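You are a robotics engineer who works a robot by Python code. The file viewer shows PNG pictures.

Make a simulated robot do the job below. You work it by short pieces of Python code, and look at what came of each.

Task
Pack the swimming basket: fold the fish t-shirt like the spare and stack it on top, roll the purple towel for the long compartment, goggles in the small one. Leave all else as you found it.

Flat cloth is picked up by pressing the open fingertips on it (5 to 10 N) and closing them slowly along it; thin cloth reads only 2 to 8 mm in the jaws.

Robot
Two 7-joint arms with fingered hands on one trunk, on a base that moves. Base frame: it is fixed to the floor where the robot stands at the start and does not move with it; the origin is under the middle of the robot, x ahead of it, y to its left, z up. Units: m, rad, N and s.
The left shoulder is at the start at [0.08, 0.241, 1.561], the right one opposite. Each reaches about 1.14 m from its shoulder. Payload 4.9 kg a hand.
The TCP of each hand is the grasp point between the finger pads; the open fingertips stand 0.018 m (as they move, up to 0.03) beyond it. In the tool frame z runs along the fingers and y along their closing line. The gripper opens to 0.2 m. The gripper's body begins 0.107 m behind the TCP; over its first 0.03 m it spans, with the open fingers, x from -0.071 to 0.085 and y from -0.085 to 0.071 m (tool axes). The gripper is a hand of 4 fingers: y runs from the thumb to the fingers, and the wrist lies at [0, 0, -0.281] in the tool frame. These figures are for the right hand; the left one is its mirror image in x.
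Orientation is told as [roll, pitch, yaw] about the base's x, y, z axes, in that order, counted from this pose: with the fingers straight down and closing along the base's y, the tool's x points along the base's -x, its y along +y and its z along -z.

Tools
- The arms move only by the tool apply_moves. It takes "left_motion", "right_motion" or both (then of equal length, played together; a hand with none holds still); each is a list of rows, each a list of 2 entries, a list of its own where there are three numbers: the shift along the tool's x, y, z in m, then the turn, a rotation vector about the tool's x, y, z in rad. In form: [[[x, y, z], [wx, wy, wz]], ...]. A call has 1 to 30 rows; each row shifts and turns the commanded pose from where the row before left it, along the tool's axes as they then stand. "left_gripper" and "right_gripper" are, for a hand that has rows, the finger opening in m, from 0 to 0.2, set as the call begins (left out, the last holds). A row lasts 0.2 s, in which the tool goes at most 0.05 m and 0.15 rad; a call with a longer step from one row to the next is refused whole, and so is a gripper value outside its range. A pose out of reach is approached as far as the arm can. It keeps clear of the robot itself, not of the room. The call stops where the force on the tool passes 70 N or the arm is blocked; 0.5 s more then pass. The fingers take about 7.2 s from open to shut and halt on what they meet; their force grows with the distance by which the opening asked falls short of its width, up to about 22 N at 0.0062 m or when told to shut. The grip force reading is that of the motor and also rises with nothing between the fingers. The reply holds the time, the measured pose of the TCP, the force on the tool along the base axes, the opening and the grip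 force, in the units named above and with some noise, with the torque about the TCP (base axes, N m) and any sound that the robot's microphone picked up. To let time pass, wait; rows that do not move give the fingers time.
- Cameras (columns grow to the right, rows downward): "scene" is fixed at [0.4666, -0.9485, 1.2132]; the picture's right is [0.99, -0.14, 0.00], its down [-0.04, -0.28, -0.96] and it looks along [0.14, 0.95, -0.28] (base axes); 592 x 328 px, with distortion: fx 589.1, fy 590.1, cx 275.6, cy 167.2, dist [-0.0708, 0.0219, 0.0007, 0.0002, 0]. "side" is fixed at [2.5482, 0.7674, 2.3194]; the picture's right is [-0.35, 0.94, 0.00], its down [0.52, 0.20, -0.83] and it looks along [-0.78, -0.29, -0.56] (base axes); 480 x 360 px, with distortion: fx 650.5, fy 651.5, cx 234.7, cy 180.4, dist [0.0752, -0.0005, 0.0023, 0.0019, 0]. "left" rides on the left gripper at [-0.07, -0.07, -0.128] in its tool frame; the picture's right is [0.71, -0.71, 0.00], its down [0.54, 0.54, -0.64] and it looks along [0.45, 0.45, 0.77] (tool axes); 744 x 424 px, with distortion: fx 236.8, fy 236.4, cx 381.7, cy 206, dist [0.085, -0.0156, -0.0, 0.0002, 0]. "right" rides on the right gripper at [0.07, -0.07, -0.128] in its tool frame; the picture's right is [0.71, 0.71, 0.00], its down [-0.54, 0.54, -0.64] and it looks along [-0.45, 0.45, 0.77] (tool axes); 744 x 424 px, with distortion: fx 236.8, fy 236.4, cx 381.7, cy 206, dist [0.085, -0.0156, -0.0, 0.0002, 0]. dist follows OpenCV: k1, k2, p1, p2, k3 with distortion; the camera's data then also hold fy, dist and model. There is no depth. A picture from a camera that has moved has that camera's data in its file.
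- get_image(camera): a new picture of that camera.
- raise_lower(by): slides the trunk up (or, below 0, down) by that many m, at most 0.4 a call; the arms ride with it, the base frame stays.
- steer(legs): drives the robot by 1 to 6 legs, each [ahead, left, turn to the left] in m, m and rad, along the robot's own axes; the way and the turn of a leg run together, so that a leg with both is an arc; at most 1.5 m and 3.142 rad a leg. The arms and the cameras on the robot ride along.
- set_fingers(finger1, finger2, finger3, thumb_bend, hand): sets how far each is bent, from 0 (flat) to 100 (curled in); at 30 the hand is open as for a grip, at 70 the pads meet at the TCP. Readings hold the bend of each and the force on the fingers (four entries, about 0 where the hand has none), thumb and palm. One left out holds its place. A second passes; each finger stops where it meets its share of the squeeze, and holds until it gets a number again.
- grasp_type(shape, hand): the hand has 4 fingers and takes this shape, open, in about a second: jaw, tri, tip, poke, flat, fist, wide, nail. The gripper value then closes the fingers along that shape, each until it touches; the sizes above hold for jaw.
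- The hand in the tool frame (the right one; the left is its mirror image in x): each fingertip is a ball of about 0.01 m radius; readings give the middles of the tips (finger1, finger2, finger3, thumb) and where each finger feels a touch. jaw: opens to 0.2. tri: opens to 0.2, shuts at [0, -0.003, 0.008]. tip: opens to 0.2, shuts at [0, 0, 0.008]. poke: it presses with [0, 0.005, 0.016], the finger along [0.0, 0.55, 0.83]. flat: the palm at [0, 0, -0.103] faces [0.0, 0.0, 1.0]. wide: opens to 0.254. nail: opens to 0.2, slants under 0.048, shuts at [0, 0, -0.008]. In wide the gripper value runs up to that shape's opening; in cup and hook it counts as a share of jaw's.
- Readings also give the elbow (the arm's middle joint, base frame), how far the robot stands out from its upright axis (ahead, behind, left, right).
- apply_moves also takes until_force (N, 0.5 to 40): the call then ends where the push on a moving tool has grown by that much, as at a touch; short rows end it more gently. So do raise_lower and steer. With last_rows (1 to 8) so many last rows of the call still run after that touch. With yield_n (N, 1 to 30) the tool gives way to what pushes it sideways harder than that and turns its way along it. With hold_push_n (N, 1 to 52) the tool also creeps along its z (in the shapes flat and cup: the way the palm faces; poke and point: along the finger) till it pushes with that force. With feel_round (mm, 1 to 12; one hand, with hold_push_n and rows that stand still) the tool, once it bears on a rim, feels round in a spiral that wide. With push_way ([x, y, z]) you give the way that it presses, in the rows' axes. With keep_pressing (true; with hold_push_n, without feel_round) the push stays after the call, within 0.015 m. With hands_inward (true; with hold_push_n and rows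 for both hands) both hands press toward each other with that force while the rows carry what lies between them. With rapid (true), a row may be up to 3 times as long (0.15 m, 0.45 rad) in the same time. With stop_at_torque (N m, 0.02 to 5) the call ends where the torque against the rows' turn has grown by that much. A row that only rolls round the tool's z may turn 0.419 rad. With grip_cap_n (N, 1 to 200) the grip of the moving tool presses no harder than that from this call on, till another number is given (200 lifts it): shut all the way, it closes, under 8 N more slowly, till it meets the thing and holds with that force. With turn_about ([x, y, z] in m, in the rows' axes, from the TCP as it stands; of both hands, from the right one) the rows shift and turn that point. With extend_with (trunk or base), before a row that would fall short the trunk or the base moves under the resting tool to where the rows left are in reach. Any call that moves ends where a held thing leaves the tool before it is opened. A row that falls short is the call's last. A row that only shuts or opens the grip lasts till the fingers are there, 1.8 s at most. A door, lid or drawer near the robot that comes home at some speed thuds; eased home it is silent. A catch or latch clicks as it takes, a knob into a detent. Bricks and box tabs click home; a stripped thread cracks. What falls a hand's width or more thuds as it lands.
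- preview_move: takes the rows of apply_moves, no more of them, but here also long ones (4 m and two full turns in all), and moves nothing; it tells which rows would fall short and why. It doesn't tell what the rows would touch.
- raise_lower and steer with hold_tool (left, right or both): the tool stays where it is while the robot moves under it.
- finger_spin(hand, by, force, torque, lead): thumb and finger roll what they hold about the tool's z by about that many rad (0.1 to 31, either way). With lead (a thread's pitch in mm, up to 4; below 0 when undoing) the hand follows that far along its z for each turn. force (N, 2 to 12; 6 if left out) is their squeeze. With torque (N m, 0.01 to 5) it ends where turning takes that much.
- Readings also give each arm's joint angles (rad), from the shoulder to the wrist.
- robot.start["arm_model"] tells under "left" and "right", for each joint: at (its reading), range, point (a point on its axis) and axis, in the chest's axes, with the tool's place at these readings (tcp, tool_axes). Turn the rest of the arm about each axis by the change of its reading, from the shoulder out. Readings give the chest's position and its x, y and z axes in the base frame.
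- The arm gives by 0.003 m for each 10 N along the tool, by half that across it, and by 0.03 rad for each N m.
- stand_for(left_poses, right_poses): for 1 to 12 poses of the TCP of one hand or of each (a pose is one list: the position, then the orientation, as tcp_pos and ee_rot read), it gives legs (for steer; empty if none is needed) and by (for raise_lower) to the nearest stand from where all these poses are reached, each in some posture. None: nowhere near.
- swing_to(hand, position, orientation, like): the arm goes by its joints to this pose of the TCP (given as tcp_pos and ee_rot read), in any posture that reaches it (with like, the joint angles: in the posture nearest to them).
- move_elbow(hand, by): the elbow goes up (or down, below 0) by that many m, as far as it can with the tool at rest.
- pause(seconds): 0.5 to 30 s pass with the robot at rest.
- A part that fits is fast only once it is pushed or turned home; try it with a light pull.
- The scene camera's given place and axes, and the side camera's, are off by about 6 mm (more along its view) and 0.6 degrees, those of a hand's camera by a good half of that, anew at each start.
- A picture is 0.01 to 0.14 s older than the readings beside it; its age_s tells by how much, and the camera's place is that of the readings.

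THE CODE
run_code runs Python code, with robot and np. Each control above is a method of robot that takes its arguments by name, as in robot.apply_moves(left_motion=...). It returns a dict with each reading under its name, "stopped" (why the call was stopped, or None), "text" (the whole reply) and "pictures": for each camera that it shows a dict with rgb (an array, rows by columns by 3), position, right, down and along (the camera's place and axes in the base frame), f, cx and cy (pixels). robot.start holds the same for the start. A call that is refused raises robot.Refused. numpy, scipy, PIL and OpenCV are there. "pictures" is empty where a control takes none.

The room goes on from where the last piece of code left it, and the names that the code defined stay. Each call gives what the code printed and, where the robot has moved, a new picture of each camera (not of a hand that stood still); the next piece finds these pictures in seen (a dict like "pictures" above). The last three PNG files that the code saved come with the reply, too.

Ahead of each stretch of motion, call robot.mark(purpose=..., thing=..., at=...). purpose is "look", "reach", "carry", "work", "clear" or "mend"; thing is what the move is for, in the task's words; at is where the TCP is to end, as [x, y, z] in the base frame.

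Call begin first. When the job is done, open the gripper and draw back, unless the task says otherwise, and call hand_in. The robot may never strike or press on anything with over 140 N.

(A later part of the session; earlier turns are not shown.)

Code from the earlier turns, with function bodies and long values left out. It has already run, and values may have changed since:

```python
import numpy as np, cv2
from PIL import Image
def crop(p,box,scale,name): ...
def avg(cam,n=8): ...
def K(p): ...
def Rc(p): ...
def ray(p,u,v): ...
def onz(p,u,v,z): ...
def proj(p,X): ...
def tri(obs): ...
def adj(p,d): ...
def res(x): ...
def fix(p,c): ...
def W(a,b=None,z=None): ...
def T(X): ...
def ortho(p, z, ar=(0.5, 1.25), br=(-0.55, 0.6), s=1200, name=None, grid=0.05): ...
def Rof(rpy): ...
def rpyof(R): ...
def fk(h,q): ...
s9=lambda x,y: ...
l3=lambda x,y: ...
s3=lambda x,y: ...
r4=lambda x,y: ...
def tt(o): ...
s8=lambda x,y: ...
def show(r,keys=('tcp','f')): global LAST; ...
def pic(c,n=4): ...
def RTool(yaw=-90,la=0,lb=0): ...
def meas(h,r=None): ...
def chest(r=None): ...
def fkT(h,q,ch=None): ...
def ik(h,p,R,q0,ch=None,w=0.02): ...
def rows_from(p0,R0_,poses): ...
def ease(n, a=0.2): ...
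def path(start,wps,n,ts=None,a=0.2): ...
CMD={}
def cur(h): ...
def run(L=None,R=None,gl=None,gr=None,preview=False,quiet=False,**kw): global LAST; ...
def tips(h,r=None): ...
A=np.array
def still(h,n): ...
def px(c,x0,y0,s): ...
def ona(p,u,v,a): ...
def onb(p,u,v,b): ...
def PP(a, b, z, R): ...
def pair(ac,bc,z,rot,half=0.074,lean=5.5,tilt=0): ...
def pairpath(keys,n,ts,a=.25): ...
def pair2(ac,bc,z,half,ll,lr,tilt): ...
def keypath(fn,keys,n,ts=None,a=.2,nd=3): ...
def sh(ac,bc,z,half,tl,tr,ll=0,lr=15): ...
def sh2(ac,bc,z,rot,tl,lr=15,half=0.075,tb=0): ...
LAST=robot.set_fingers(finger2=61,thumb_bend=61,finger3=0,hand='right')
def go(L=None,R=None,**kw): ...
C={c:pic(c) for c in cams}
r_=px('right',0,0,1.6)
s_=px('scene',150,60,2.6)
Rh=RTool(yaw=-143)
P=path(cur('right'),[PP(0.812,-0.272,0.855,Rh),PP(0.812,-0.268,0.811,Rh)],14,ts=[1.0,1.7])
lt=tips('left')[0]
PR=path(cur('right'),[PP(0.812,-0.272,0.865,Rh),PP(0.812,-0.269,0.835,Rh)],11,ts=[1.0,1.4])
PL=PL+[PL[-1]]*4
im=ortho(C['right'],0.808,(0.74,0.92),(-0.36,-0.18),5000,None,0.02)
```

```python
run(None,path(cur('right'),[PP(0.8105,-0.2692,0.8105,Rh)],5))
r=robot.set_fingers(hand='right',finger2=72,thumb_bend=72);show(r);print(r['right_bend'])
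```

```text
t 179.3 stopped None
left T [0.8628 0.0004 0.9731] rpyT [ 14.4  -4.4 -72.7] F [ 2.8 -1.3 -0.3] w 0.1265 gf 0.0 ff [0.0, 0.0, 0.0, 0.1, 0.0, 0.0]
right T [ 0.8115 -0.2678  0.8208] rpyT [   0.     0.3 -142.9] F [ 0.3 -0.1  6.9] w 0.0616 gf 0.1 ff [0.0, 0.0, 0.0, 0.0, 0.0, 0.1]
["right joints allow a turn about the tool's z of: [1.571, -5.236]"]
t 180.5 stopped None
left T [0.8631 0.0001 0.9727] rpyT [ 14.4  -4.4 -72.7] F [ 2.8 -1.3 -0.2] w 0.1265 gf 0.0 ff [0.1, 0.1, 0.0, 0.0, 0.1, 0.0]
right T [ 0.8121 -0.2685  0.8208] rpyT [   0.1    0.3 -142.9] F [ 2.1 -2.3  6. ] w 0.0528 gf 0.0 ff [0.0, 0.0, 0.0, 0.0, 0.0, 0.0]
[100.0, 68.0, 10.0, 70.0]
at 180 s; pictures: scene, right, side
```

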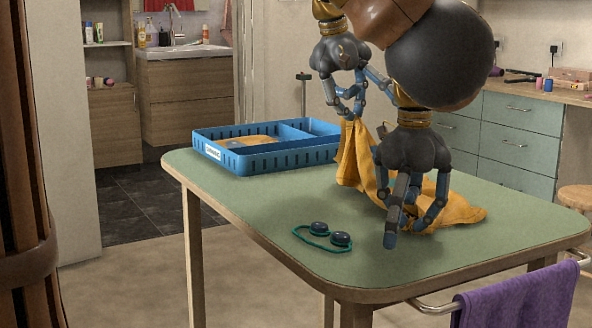

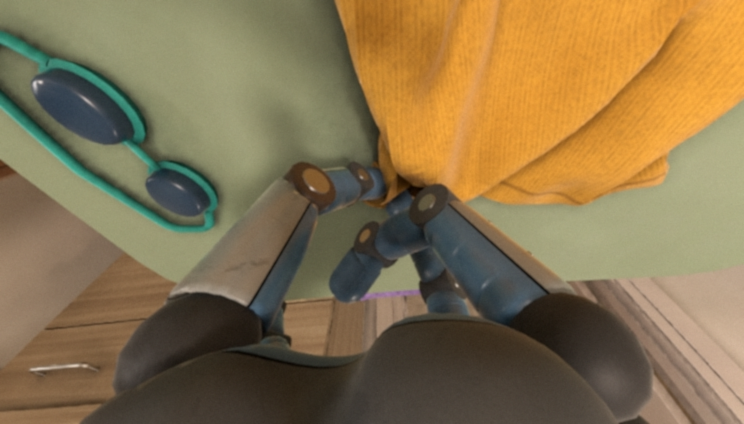

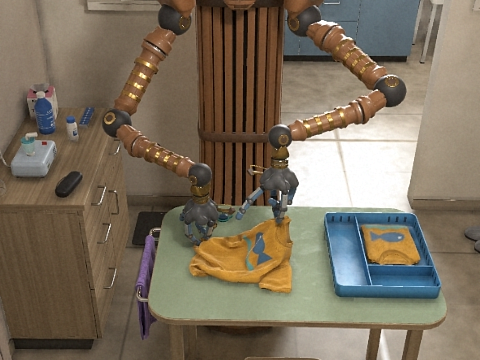

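```python
robot.mark(purpose='mend',thing='fish t-shirt',at=list(W(0.80,-0.30,1.02)))
Rv=RTool(yaw=-90)
CMD.pop('right',None)
PR=path(cur('right'),[PP(0.811,-0.272,0.85,RTool(yaw=-135)),PP(0.81,-0.305,1.01,Rv)],13,ts=[1,3])
PL=path(cur('left'),[PP(0.82,0.045,1.03,RTool(yaw=-90,la=-5))],13)
run(PL,PR,preview=True)
r=run(PL,PR);print(r['right_bend'],r['left_bend'])
for c in ['scene','side']: C[c]=pic(c,3)
crop(C['scene'],(230,20,530,260),3.6,'a.png')
crop(C['side'],(160,140,340,310),5.5,'b.png')
```

```text
left_motion 13 max step 0.009 0.035
right_motion 13 max step 0.027 0.113
every row is in reach
left fingertips at the last pose, as now bent (base frame): [[0.805, 0.176, 1.048], [0.775, 0.312, 1.03], [0.763, 0.284, 1.095], [0.754, 0.308, 1.032]]
right fingertips at the last pose, as now bent (base frame): [[0.873, -0.048, 1.073], [0.879, -0.019, 1.007], [0.91, -0.156, 1.026], [0.858, -0.026, 1.01]]
t 183.6 stopped None
left T [0.8191 0.0457 1.0378] rpyT [  5.    0.1 -90.2] F [ 1.  -1.  -1.5] w 0.1265 gf 0.0 ff [0.0, 0.0, 0.0, 0.0, 0.1, 0.1]
right T [ 0.8099 -0.3044  1.0159] rpyT [ -0.2  -0.1 -90.1] F [ 0.4  1.  -2.5] w 0.054 gf 0.0 ff [0.1, 0.0, 0.0, 0.1, 0.1, 0.0]
["left joints allow a turn about the tool's z of: [4.363, -2.094]", "right joints allow a turn about the tool's z of: [2.094, -4.189]"]
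[100.0, 68.0, 10.0, 70.0] [0.0, 68.0, 100.0, 71.0]
at 184 s; pictures: scene, right, left, side, a.png, b.png
```

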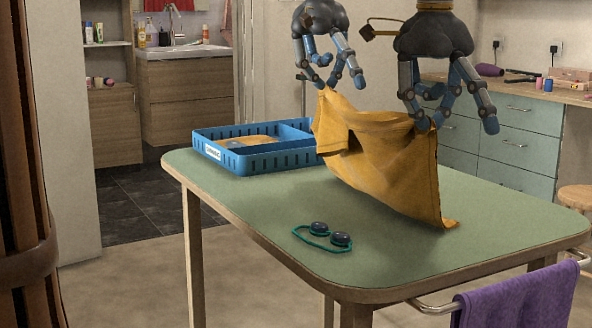

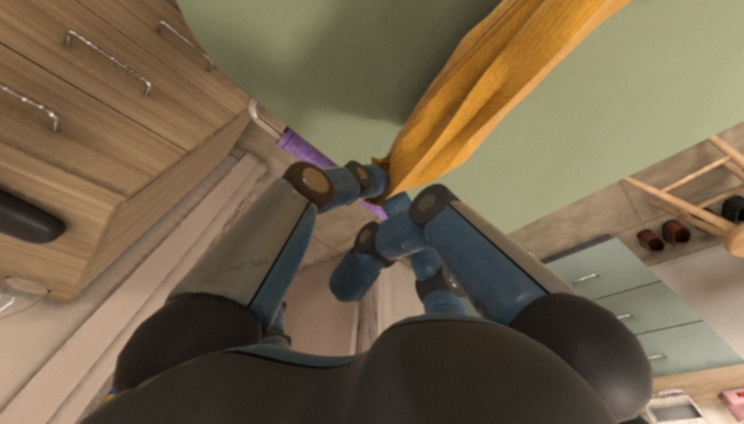

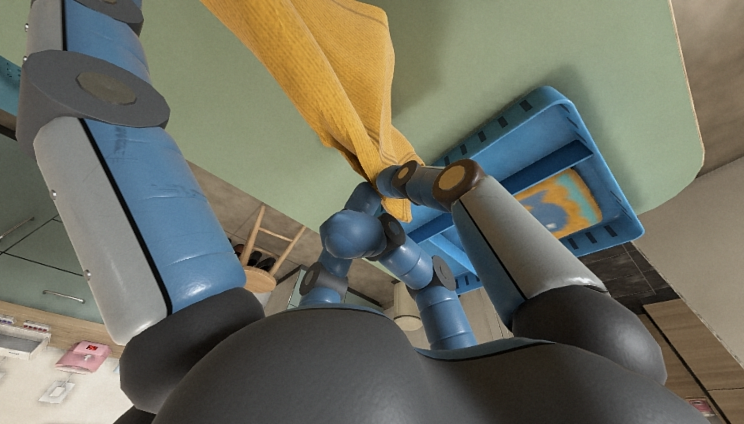

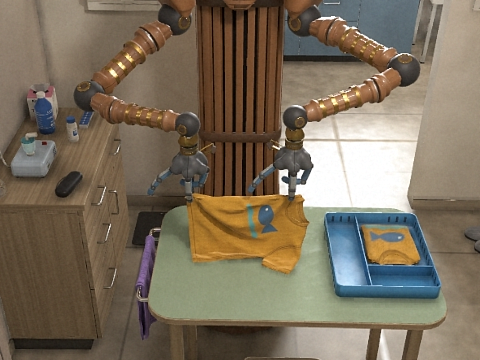

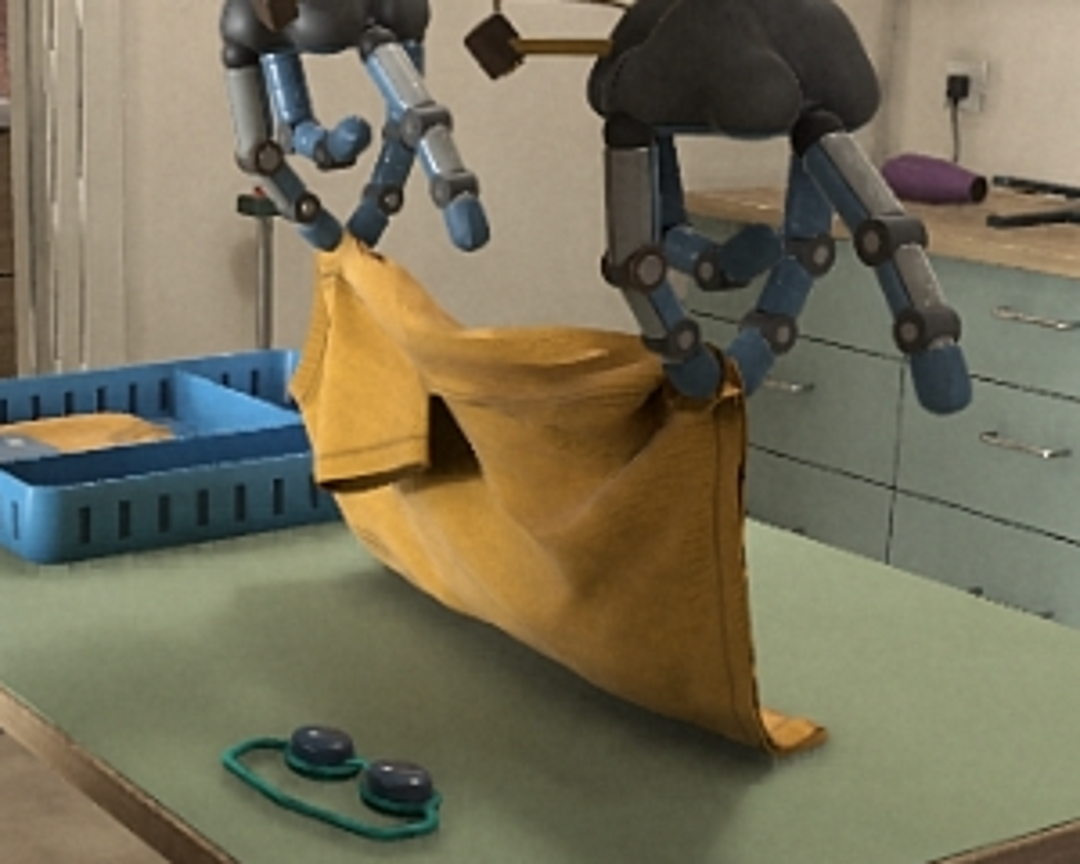

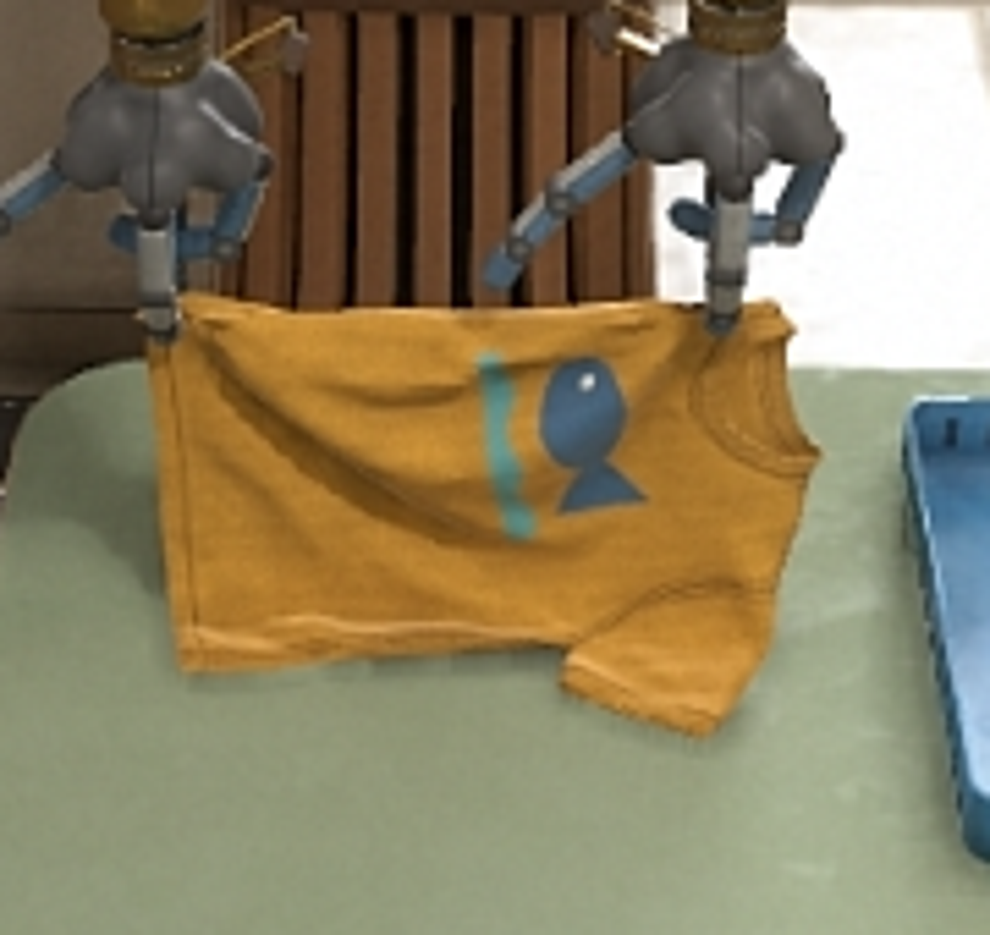

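```python
def vortho(p,a,br,zr,s,name=None,grid=0.05):
    nb=int((br[1]-br[0])*s);nz=int((zr[1]-zr[0])*s)
    B,Z=np.meshgrid(br[1]-(np.arange(nb)+.5)/s,zr[1]-(np.arange(nz)+.5)/s)
    X=W(np.stack([np.full_like(B,a),B,Z],-1).reshape(-1,3))
    Y=(X-p['position'])@Rc(p).T
    xn=Y[:,0]/Y[:,2];yn=Y[:,1]/Y[:,2];r2=xn**2+yn**2;k=p['dist'];f=1+k[0]*r2+k[1]*r2**2
    u=p['f']*(xn*f+2*k[2]*xn*yn+k[3]*(r2+2*xn**2))+p['cx'];v=p['fy']*(yn*f+k[2]*(r2+2*yn**2)+2*k[3]*xn*yn)+p['cy']
    bad=(Y[:,2]<0.01)|(r2>3.6);u[bad]=-10;v[bad]=-10
    im=cv2.remap(p['rgb'],u.reshape(nz,nb).astype(np.float32),v.reshape(nz,nb).astype(np.float32),cv2.INTER_CUBIC)
    ov=im.copy()
    for z in np.arange(np.ceil(zr[0]/grid)*grid,zr[1],grid): y=int((zr[1]-z)*s);cv2.line(ov,(0,y),(nb,y),(255,255,255),1)
    for b in np.arange(np.ceil(br[0]/grid)*grid,br[1],grid): x=int((br[1]-b)*s);cv2.line(ov,(x,0),(x,nz),(255,255,255),1)
    im=cv2.addWeighted(im,.7,ov,.3,0)
    for z in np.arange(np.ceil(zr[0]/grid)*grid,zr[1],grid): cv2.putText(im,'%.2f'%z,(0,int((zr[1]-z)*s)+4),0,.42,(255,255,0),1,cv2.LINE_AA)
    for b in np.arange(np.ceil(br[0]/grid)*grid,br[1],grid): cv2.putText(im,'%.2f'%b,(int((br[1]-b)*s)-18,12),0,.42,(255,255,0),1,cv2.LINE_AA)
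    if name: Image.fromarray(im).save(name)
    return im
for c in ['left','right']: C[c]=pic(c,3)
vortho(C['side'],0.82,(-0.38,0.18),(0.75,1.1),2000,'a.png')
vortho(C['scene'],0.805,(-0.38,0.18),(0.75,1.1),2000,'b.png')
crop(C['scene'],(395,100,455,160),14,'c.png')
```

```text
at 184 s; pictures: a.png, b.png, c.png
```

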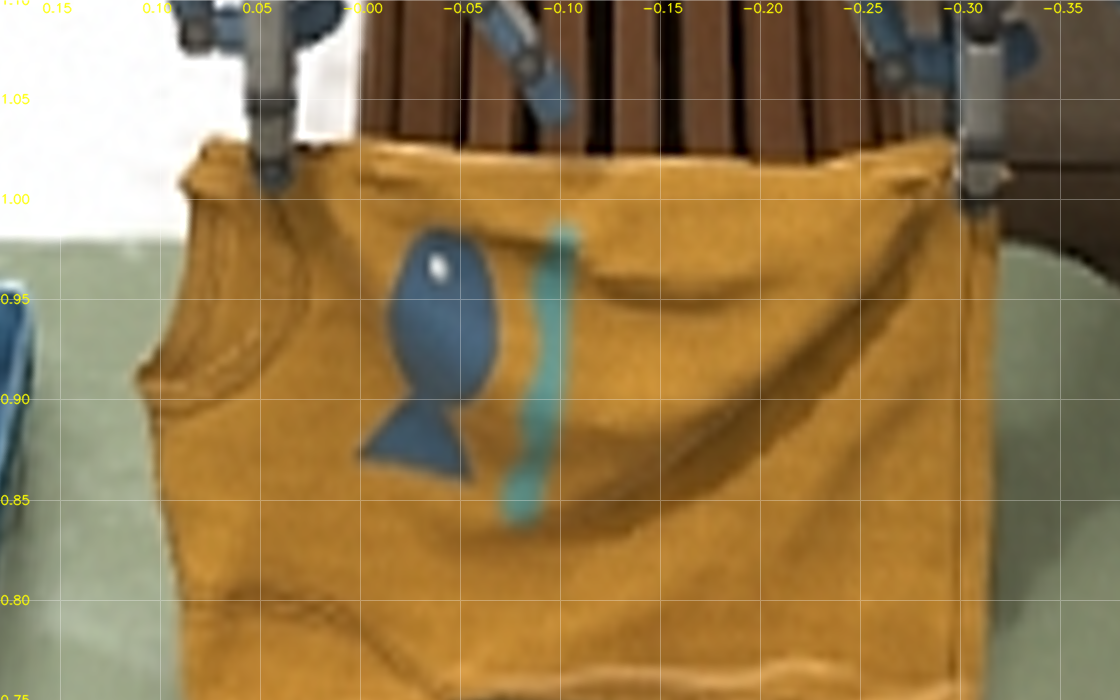

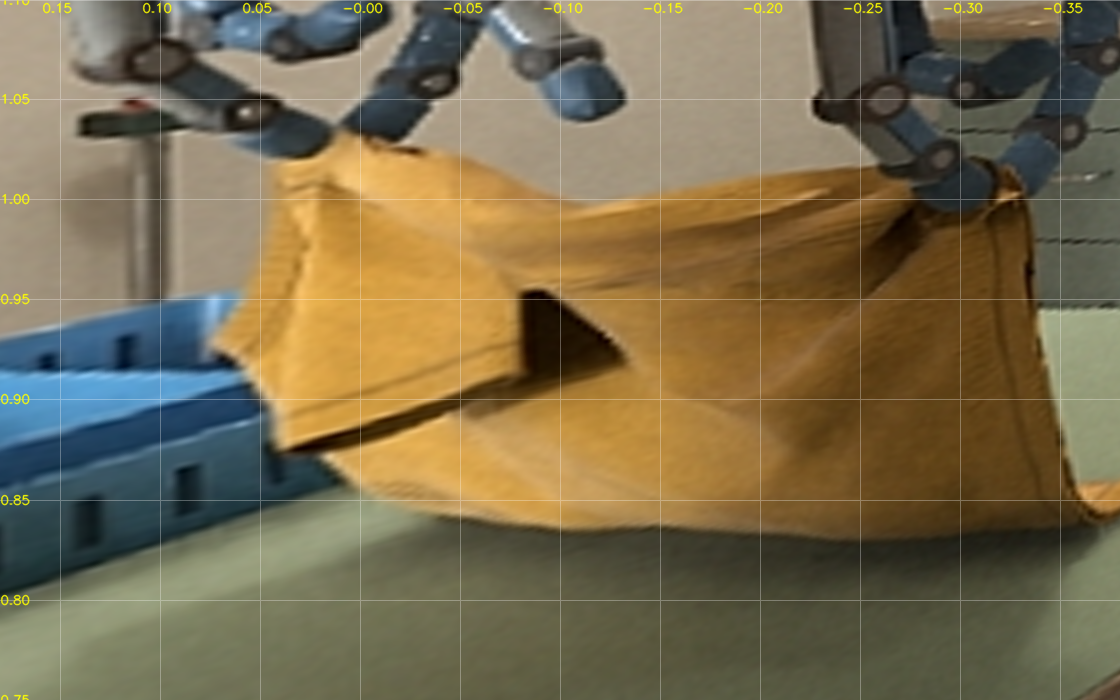

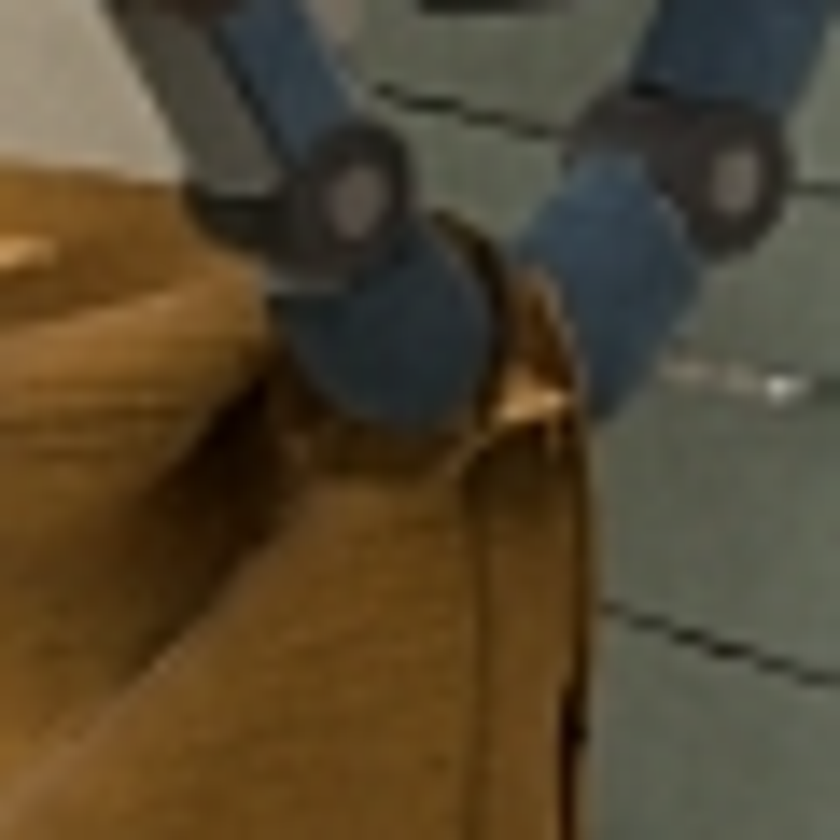

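```python
def lay(a,z,bl,br,la,dz=0,da=0): return PP(a,bl,z,RTool(yaw=-90,la=la)),PP(a+da,br,z+dz,RTool(yaw=-90,la=la))
K1=[(0.82,1.03,0.045,-0.305,-5,-0.02,-0.01),(0.74,1.13,0.05,-0.31,0,-0.005,0),(0.60,1.17,0.05,-0.312,0,0,0)]
L1,R1=keypath(lay,K1,13,nd=2,a=.35)
K2=[K1[-1],(0.66,1.115,0.05,-0.312,3,0,0),(0.735,1.06,0.05,-0.312,6,0,0),(0.83,0.99,0.05,-0.312,10,0,0),(0.985,0.858,0.05,-0.312,15,0,0),(1.012,0.828,0.05,-0.312,15,0,0)]
L2,R2=keypath(lay,K2,28,nd=2,a=.2)
def prev(L,R):
    def sub(P,n=30): 
        idx=np.unique(np.linspace(0,len(P)-1,min(n,len(P))).astype(int));return [P[i] for i in idx]
    run(sub(L) if L else None,sub(R) if R else None,preview=True)
prev(L1+L2,R1+R2)
```

```text
left_motion 30 max step 0.063 0.044
right_motion 30 max step 0.064 0.084
left hand would fall short: row 9, 10, 11, 30 (row 9: joint 4 at its end (1 is at the shoulder); short by 0.018 m and 0.0 rad; the last pose is in reach with the trunk moved by -0.05 m; with extend_with the robot looks for a place from which the rows are in reach)
right hand would fall short: row 9, 10, 11, 30 (row 9: joint 4 at its end (1 is at the shoulder); short by 0.009 m and 0.0 rad; the last pose is in reach with the trunk moved by -0.05 m; with extend_with the robot looks for a place from which the rows are in reach)
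left fingertips at the last pose, as now bent (base frame): [[0.991, 0.245, 0.845], [0.954, 0.38, 0.824], [0.965, 0.358, 0.891], [0.936, 0.375, 0.832]]
right fingertips at the last pose, as now bent (base frame): [[1.082, 0.016, 0.888], [1.07, 0.037, 0.821], [1.107, -0.096, 0.843], [1.051, 0.032, 0.828]]
at 184 s; pictures: scene, side
```

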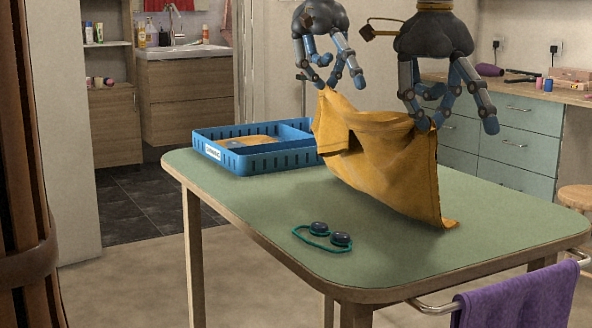

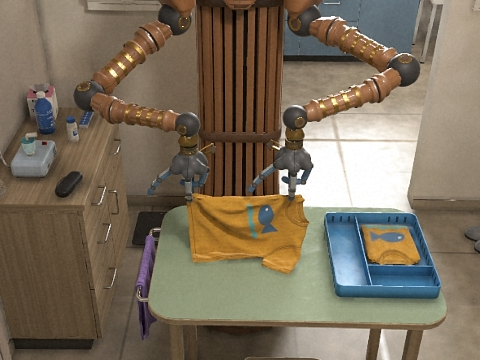

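```python
K1=[(0.82,1.03,0.045,-0.305,-5,-0.02,-0.01),(0.74,1.125,0.05,-0.31,5,-0.005,0),(0.605,1.16,0.05,-0.312,16,0,0)]
L1,R1=keypath(lay,K1,13,nd=2,a=.35)
K2=[K1[-1],(0.66,1.115,0.05,-0.312,16,0,0),(0.735,1.06,0.05,-0.312,15,0,0),(0.83,0.99,0.05,-0.312,14,0,0),(0.985,0.858,0.05,-0.312,11,0,0),(1.008,0.828,0.05,-0.312,10,0,0)]
L2,R2=keypath(lay,K2,28,nd=2,a=.2)
prev(L1+L2,R1+R2)
# elbow clearance estimate
for h,P in (('right',R1+R2),):
    q=LAST[h+'_joint angles']
    for p,R in P[::4]:
        q,e=ik(h,p,R,q); print(p.round(2),np.round(q,2),round(e,3))
print(T(LAST['right_elbow']),T(LAST['left_elbow']))
```

```text
left_motion 30 max step 0.06 0.085
right_motion 30 max step 0.061 0.085
every row is in reach
left fingertips at the last pose, as now bent (base frame): [[0.985, 0.243, 0.845], [0.95, 0.378, 0.824], [0.956, 0.355, 0.892], [0.932, 0.374, 0.831]]
right fingertips at the last pose, as now bent (base frame): [[1.073, 0.013, 0.889], [1.066, 0.036, 0.821], [1.102, -0.098, 0.843], [1.047, 0.03, 0.827]]
[ 0.81 -0.31  1.02] [ 0.86  1.18 -1.7   2.04  1.09 -1.6   1.19] 0.0
[ 0.77 -0.31  1.1 ] [ 0.85  1.26 -1.57  2.12  1.33 -1.74  1.25] 0.0
[ 0.67 -0.31  1.16] [ 0.89  1.3  -1.5   2.29  1.61 -1.84  1.42] 0.0
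[ 0.61 -0.31  1.17] [ 0.91  1.29 -1.51  2.39  1.7  -1.84  1.52] 0.0
[ 0.63 -0.31  1.15] [ 0.91  1.27 -1.55  2.31  1.64 -1.83  1.45] 0.0
[ 0.7  -0.31  1.09] [ 0.87  1.25 -1.61  2.11  1.53 -1.79  1.28] 0.0
[ 0.78 -0.31  1.04] [ 0.79  1.23 -1.65  1.87  1.44 -1.72  1.11] 0.0
[ 0.85 -0.31  0.98] [ 0.68  1.2  -1.66  1.59  1.39 -1.64  0.94] 0.0
[ 0.93 -0.31  0.92] [ 0.54  1.17 -1.65  1.26  1.36 -1.54  0.76] 0.0
[ 0.99 -0.31  0.86] [ 0.34  1.14 -1.62  0.85  1.37 -1.42  0.54] 0.0
[ 1.01 -0.31  0.84] [ 0.24  1.12 -1.6   0.64  1.39 -1.36  0.44] 0.0
[ 0.6038 -0.6669  1.293 ] [0.6106 0.4095 1.409 ]
at 184 s; pictures: scene, side
```

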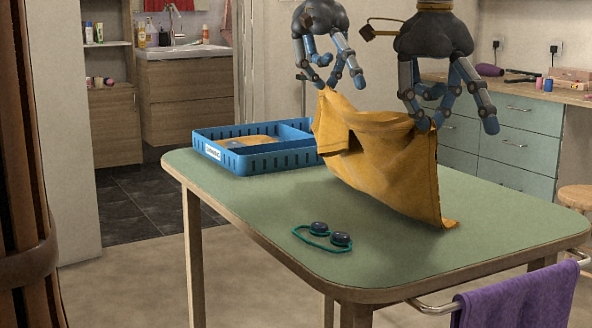

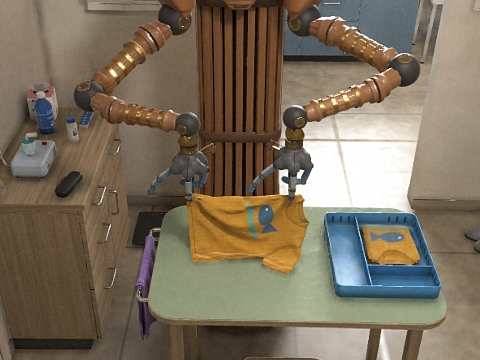

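```python
robot.mark(purpose='work',thing='fish t-shirt',at=list(W(1.008,0.05,0.836)))
L1,R1=keypath(lay,K1,15,nd=2,a=.4)
r=run(L1,R1)
for c in ['scene','side']: C[c]=pic(c,3)
crop(C['scene'],(150,0,450,260),3.6,'a.png')
crop(C['side'],(160,90,340,260),5.5,'b.png')
vortho(C['side'],0.605,(-0.38,0.18),(0.75,1.2),2000,'c.png')
```

```text
t 187.7 stopped None
left T [0.607  0.0507 1.1674] rpyT [-15.9   0.  -89.9] F [ 1.1 -0.6 -2.3] w 0.1265 gf 0.2 ff [0.1, 0.0, 0.1, 0.1, 0.0, 0.1]
right T [ 0.6081 -0.3107  1.1658] rpyT [-16.1  -0.2 -90.2] F [ 1.9 -1.3  0.6] w 0.054 gf 0.0 ff [0.0, 0.0, 0.0, 0.0, 0.0, 0.0]
["left joints allow a turn about the tool's z of: [4.363, -1.745]", "right joints allow a turn about the tool's z of: [1.571, -4.538]"]
at 188 s; pictures: scene, right, left, side, a.png, b.png, c.png
```

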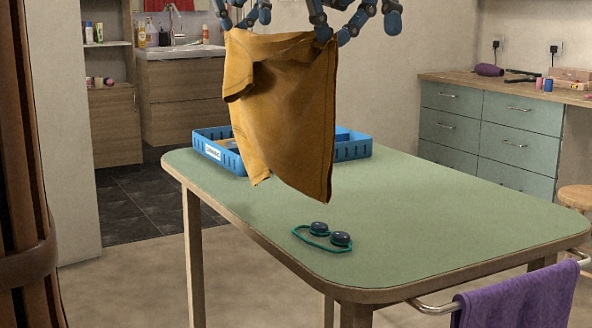

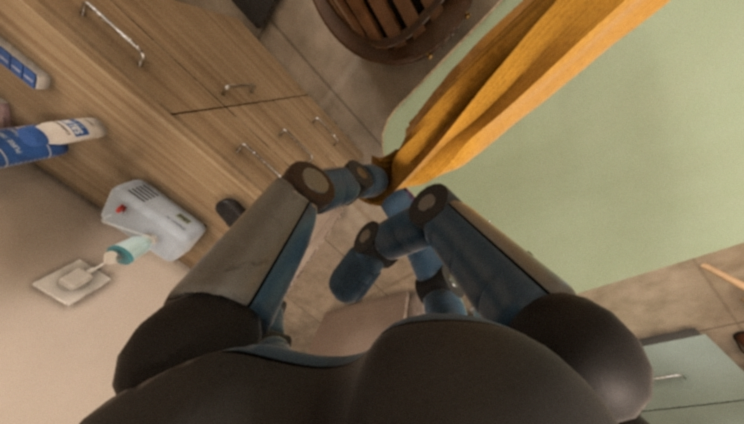

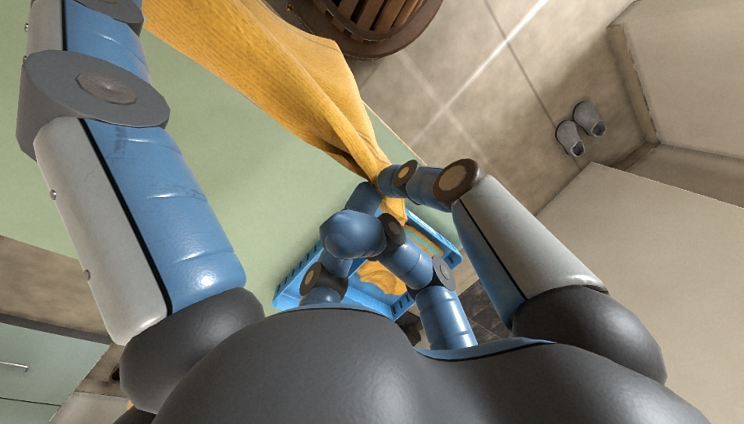

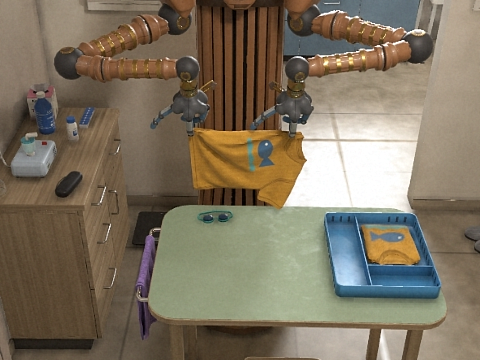

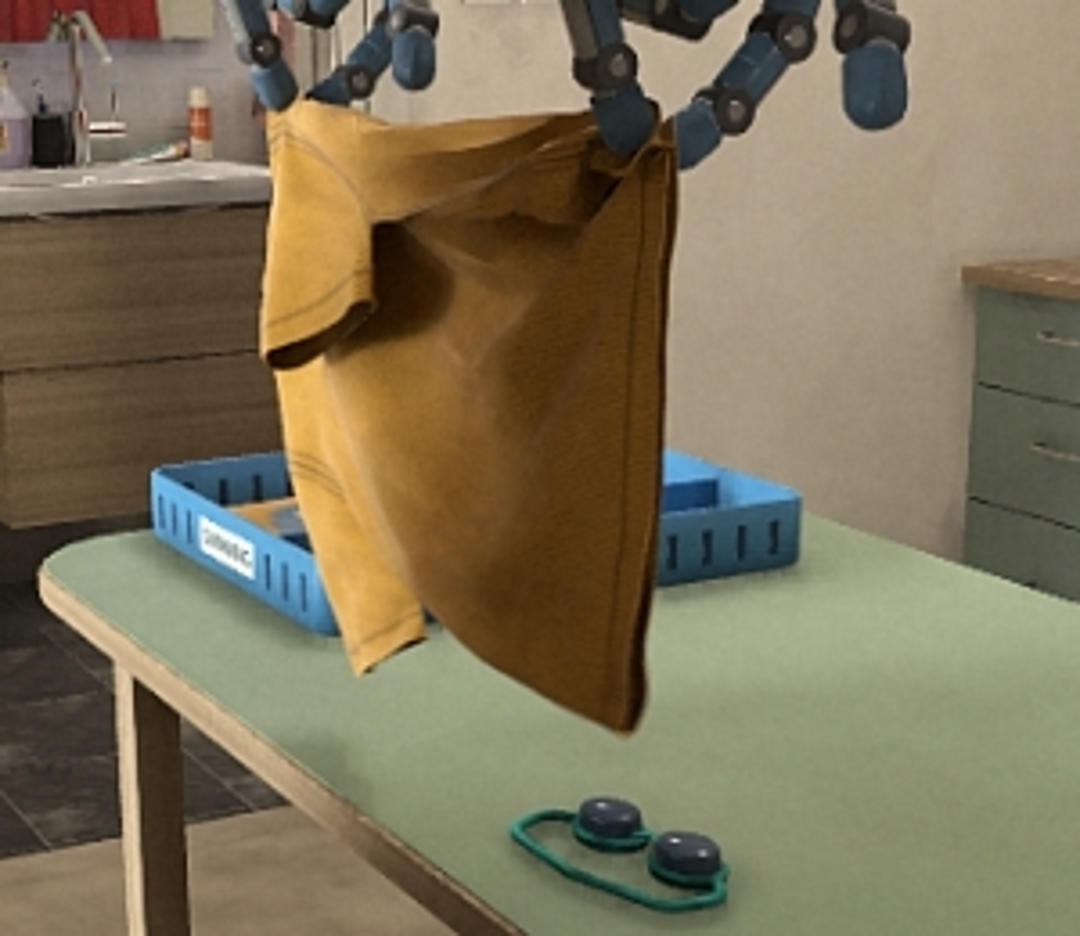

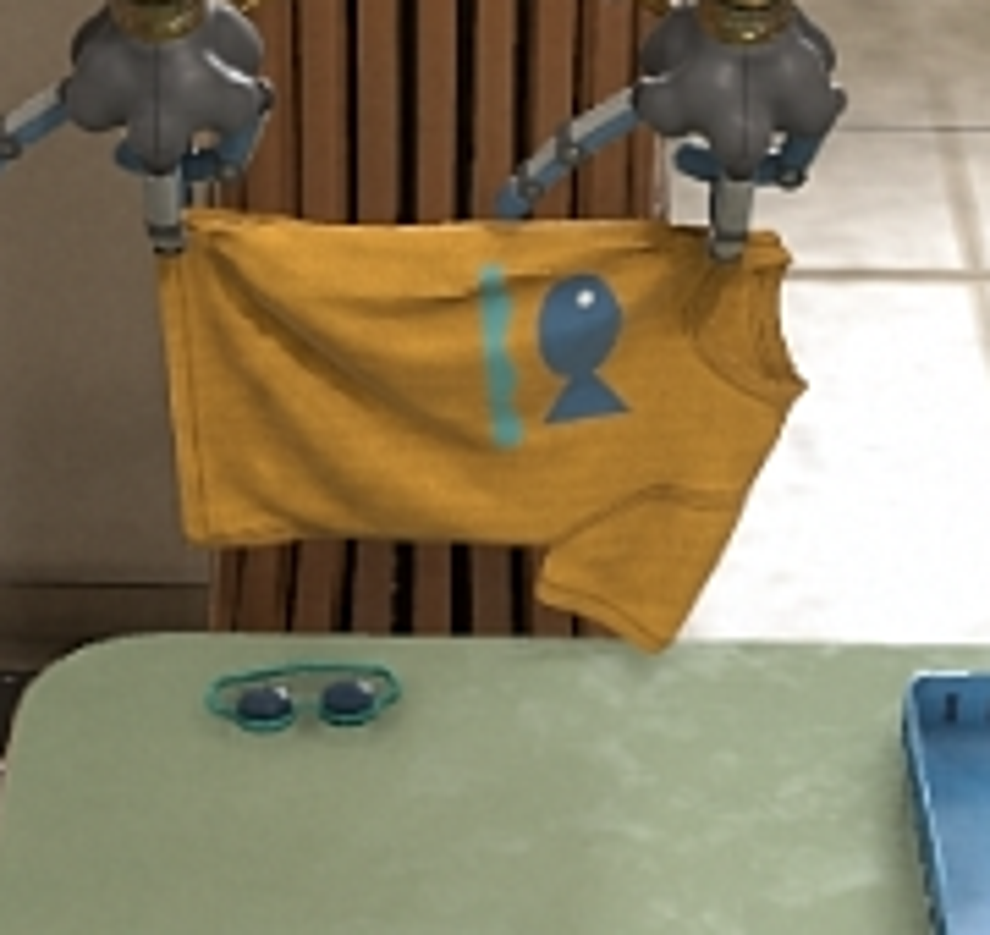

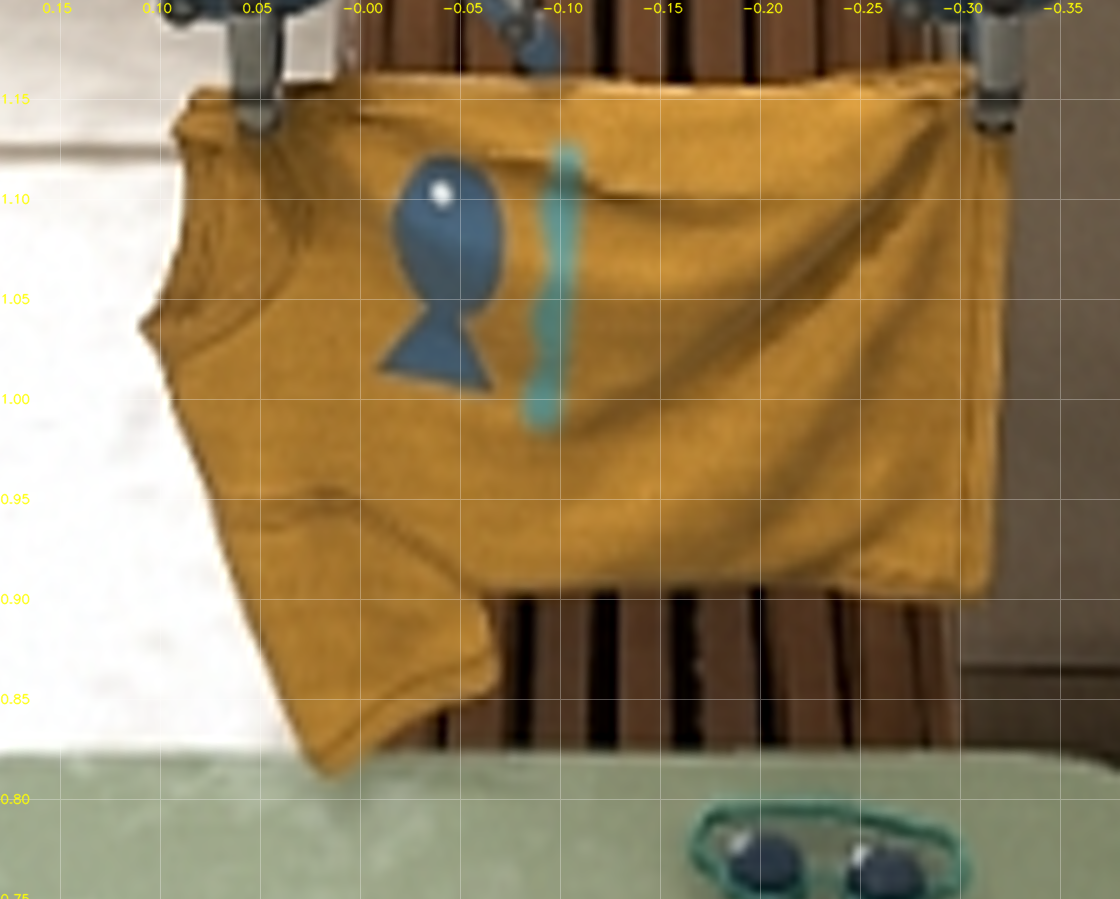

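```python
s_=px('scene',150,0,3.6); d_=px('side',160,90,5.5)
print('hem corner',tt([s_(627,737),d_(190,546)]))
print('sleeve tip',tt([s_(362,675),d_(655,652)]))
print('sleeve low',tt([s_(427,638),d_(537,597)]))
for sp in [(580,715),(530,690),(480,660),(440,620)]:
    best=None
    for x in range(200,545,3):
        X,e=tt([s_(*sp),d_(x,np.interp(x,[190,280,310,450,545],[546,543,538,542,546]))]);E=np.abs(e).sum()
        if best is None or E<best[0]: best=(E,X)
    print(sp,best)
```

```text
hem corner (array([ 0.6021, -0.3114,  0.8982]), [array([0.5, 0.5]), array([ 0.2, -0.2])])
sleeve tip (array([0.6265, 0.015 , 0.8302]), [array([0.3, 0.4]), array([ 0.1, -0.3])])
sleeve low (array([ 0.6265, -0.0688,  0.8754]), [array([0.2, 0.2]), array([ 0.1, -0.1])])
(580, 715) (np.float64(0.1), array([ 0.6   , -0.2736,  0.898 ]))
(530, 690) (np.float64(0.30000000000000004), array([ 0.5956, -0.2359,  0.8995]))
(480, 660) (np.float64(0.0), array([ 0.596 , -0.1855,  0.9003]))
(440, 620) (np.float64(0.30000000000000004), array([ 0.6036, -0.1287,  0.9046]))
at 188 s; pictures: none, as the robot has not moved
```

```python
bl,br=0.052,-0.315
K2=[K1[-1],(0.625,1.128,bl,br,16,0,0),(0.69,1.112,bl,br,16,0,0),(0.715,1.092,bl,br,15,0,0),(0.737,1.062,bl,br,15,0,0),(0.80,1.045,bl,br,14,0,0),(0.84,1.02,bl,br,14,0,0)]
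L2,R2=keypath(lay,K2,17,nd=2,a=.2)
r=run(L2,R2)
for c in ['scene','side']: C[c]=pic(c,3)
crop(C['scene'],(230,20,530,260),3.6,'a.png')
crop(C['side'],(160,140,340,310),5.5,'b.png')
```

```text
t 192.6 stopped None
left T [0.8416 0.0524 1.0274] rpyT [-14.2  -0.1 -90. ] F [ 1.2 -2.2 -1.2] w 0.1265 gf 0.0 ff [0.0, 0.1, 0.1, 0.1, 0.0, 0.0]
right T [ 0.8413 -0.3141  1.0258] rpyT [-14.3  -0.2 -90. ] F [-0.4  0.   1.1] w 0.054 gf 0.0 ff [0.0, 0.1, 0.1, 0.0, 0.0, 0.0]
["left joints allow a turn about the tool's z of: [3.84, -2.094]", "right joints allow a turn about the tool's z of: [2.094, -3.84]"]
at 193 s; pictures: scene, right, left, side, a.png, b.png
```

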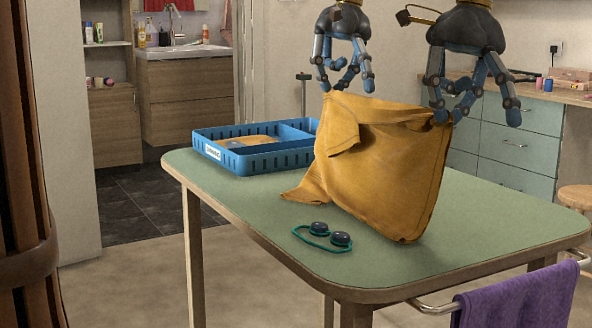

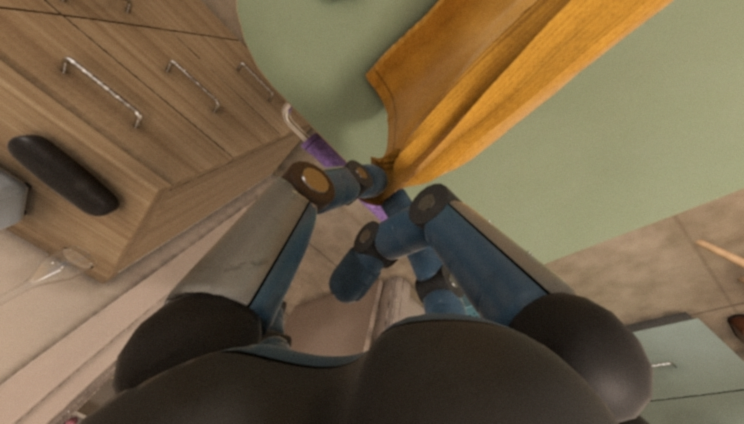

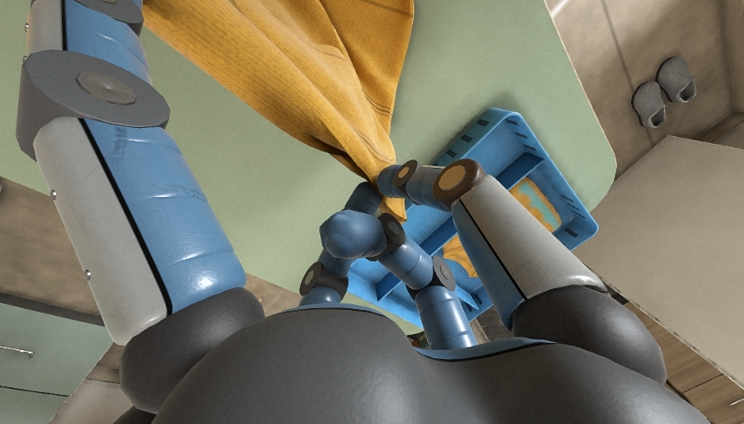

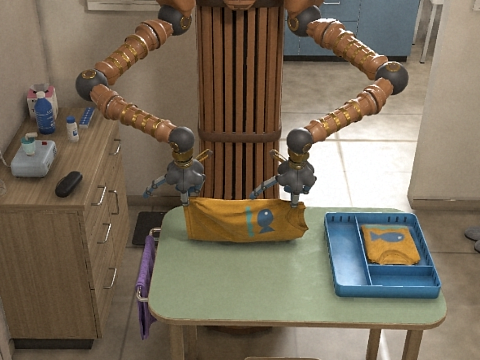

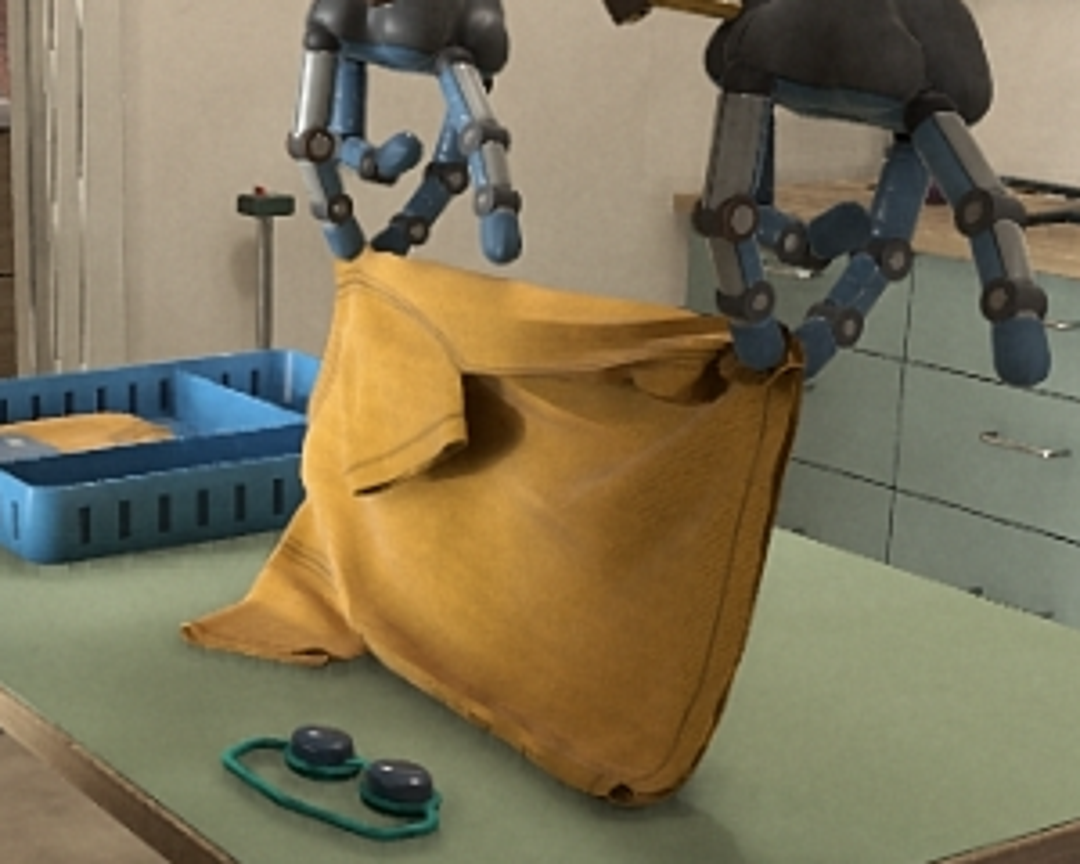

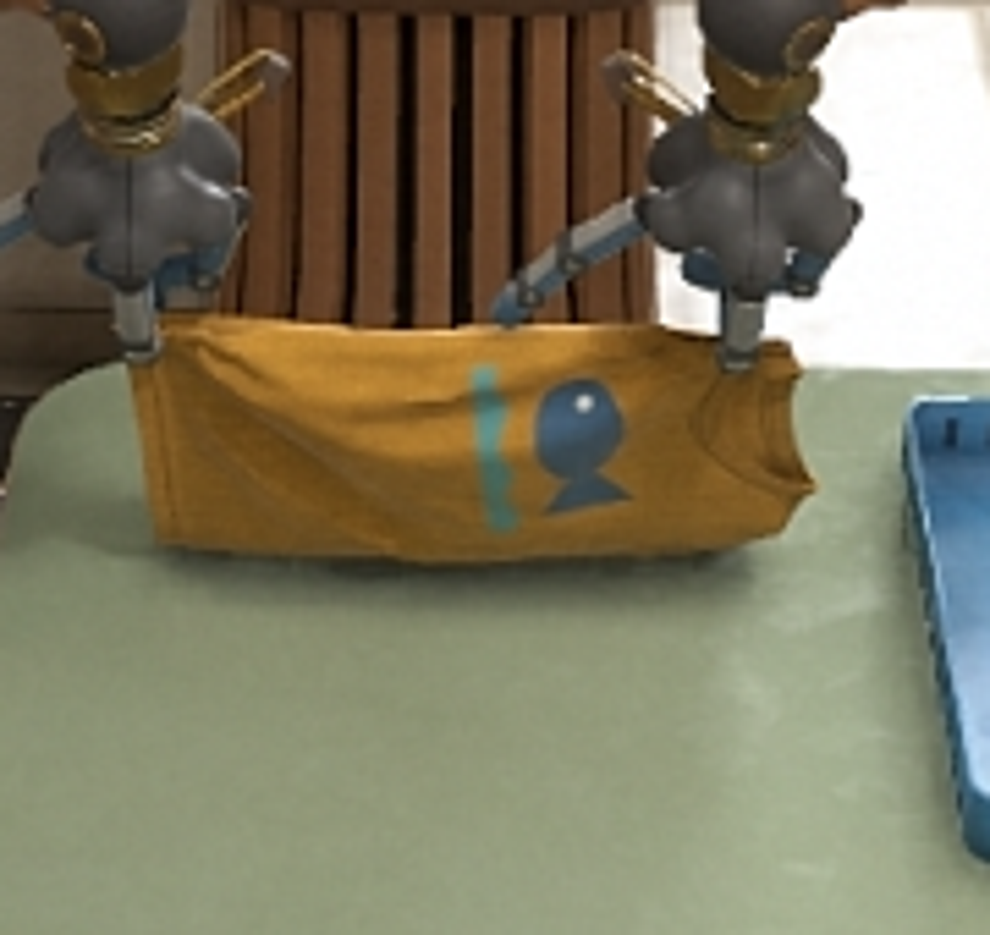

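```python
K3=[K2[-1],(0.91,0.958,bl,br,13,0,0),(0.985,0.868,bl,br,11,0,0),(1.008,0.826,bl,br,10,0,0)]
L3,R3=keypath(lay,K3,15,nd=2,a=.25)
r=run(L3,R3)
for c in ['scene','side','left','right']: C[c]=pic(c,3)
crop(C['scene'],(270,90,560,250),4,'a.png')
ortho(C['side'],0.808,(0.58,1.1),(-0.42,0.2),1700,'b.png')
```

```text
t 197.4 stopped None
left T [1.0099 0.0522 0.8337] rpyT [ -9.8   0.1 -89.9] F [-0.8 -1.8 -1. ] w 0.1265 gf 0.1 ff [0.0, 0.0, 0.0, 0.1, 0.1, 0.0]
right T [ 1.0087 -0.3152  0.8314] rpyT [-10.   0. -90.] F [ 0.3  0.2 -0.5] w 0.054 gf 0.1 ff [0.0, 0.1, 0.1, 0.0, 0.0, 0.0]
["left joints allow a turn about the tool's z of: [3.316, -2.618]", "right joints allow a turn about the tool's z of: [2.443, -3.316]"]
at 198 s; pictures: scene, right, left, side, a.png, b.png
```

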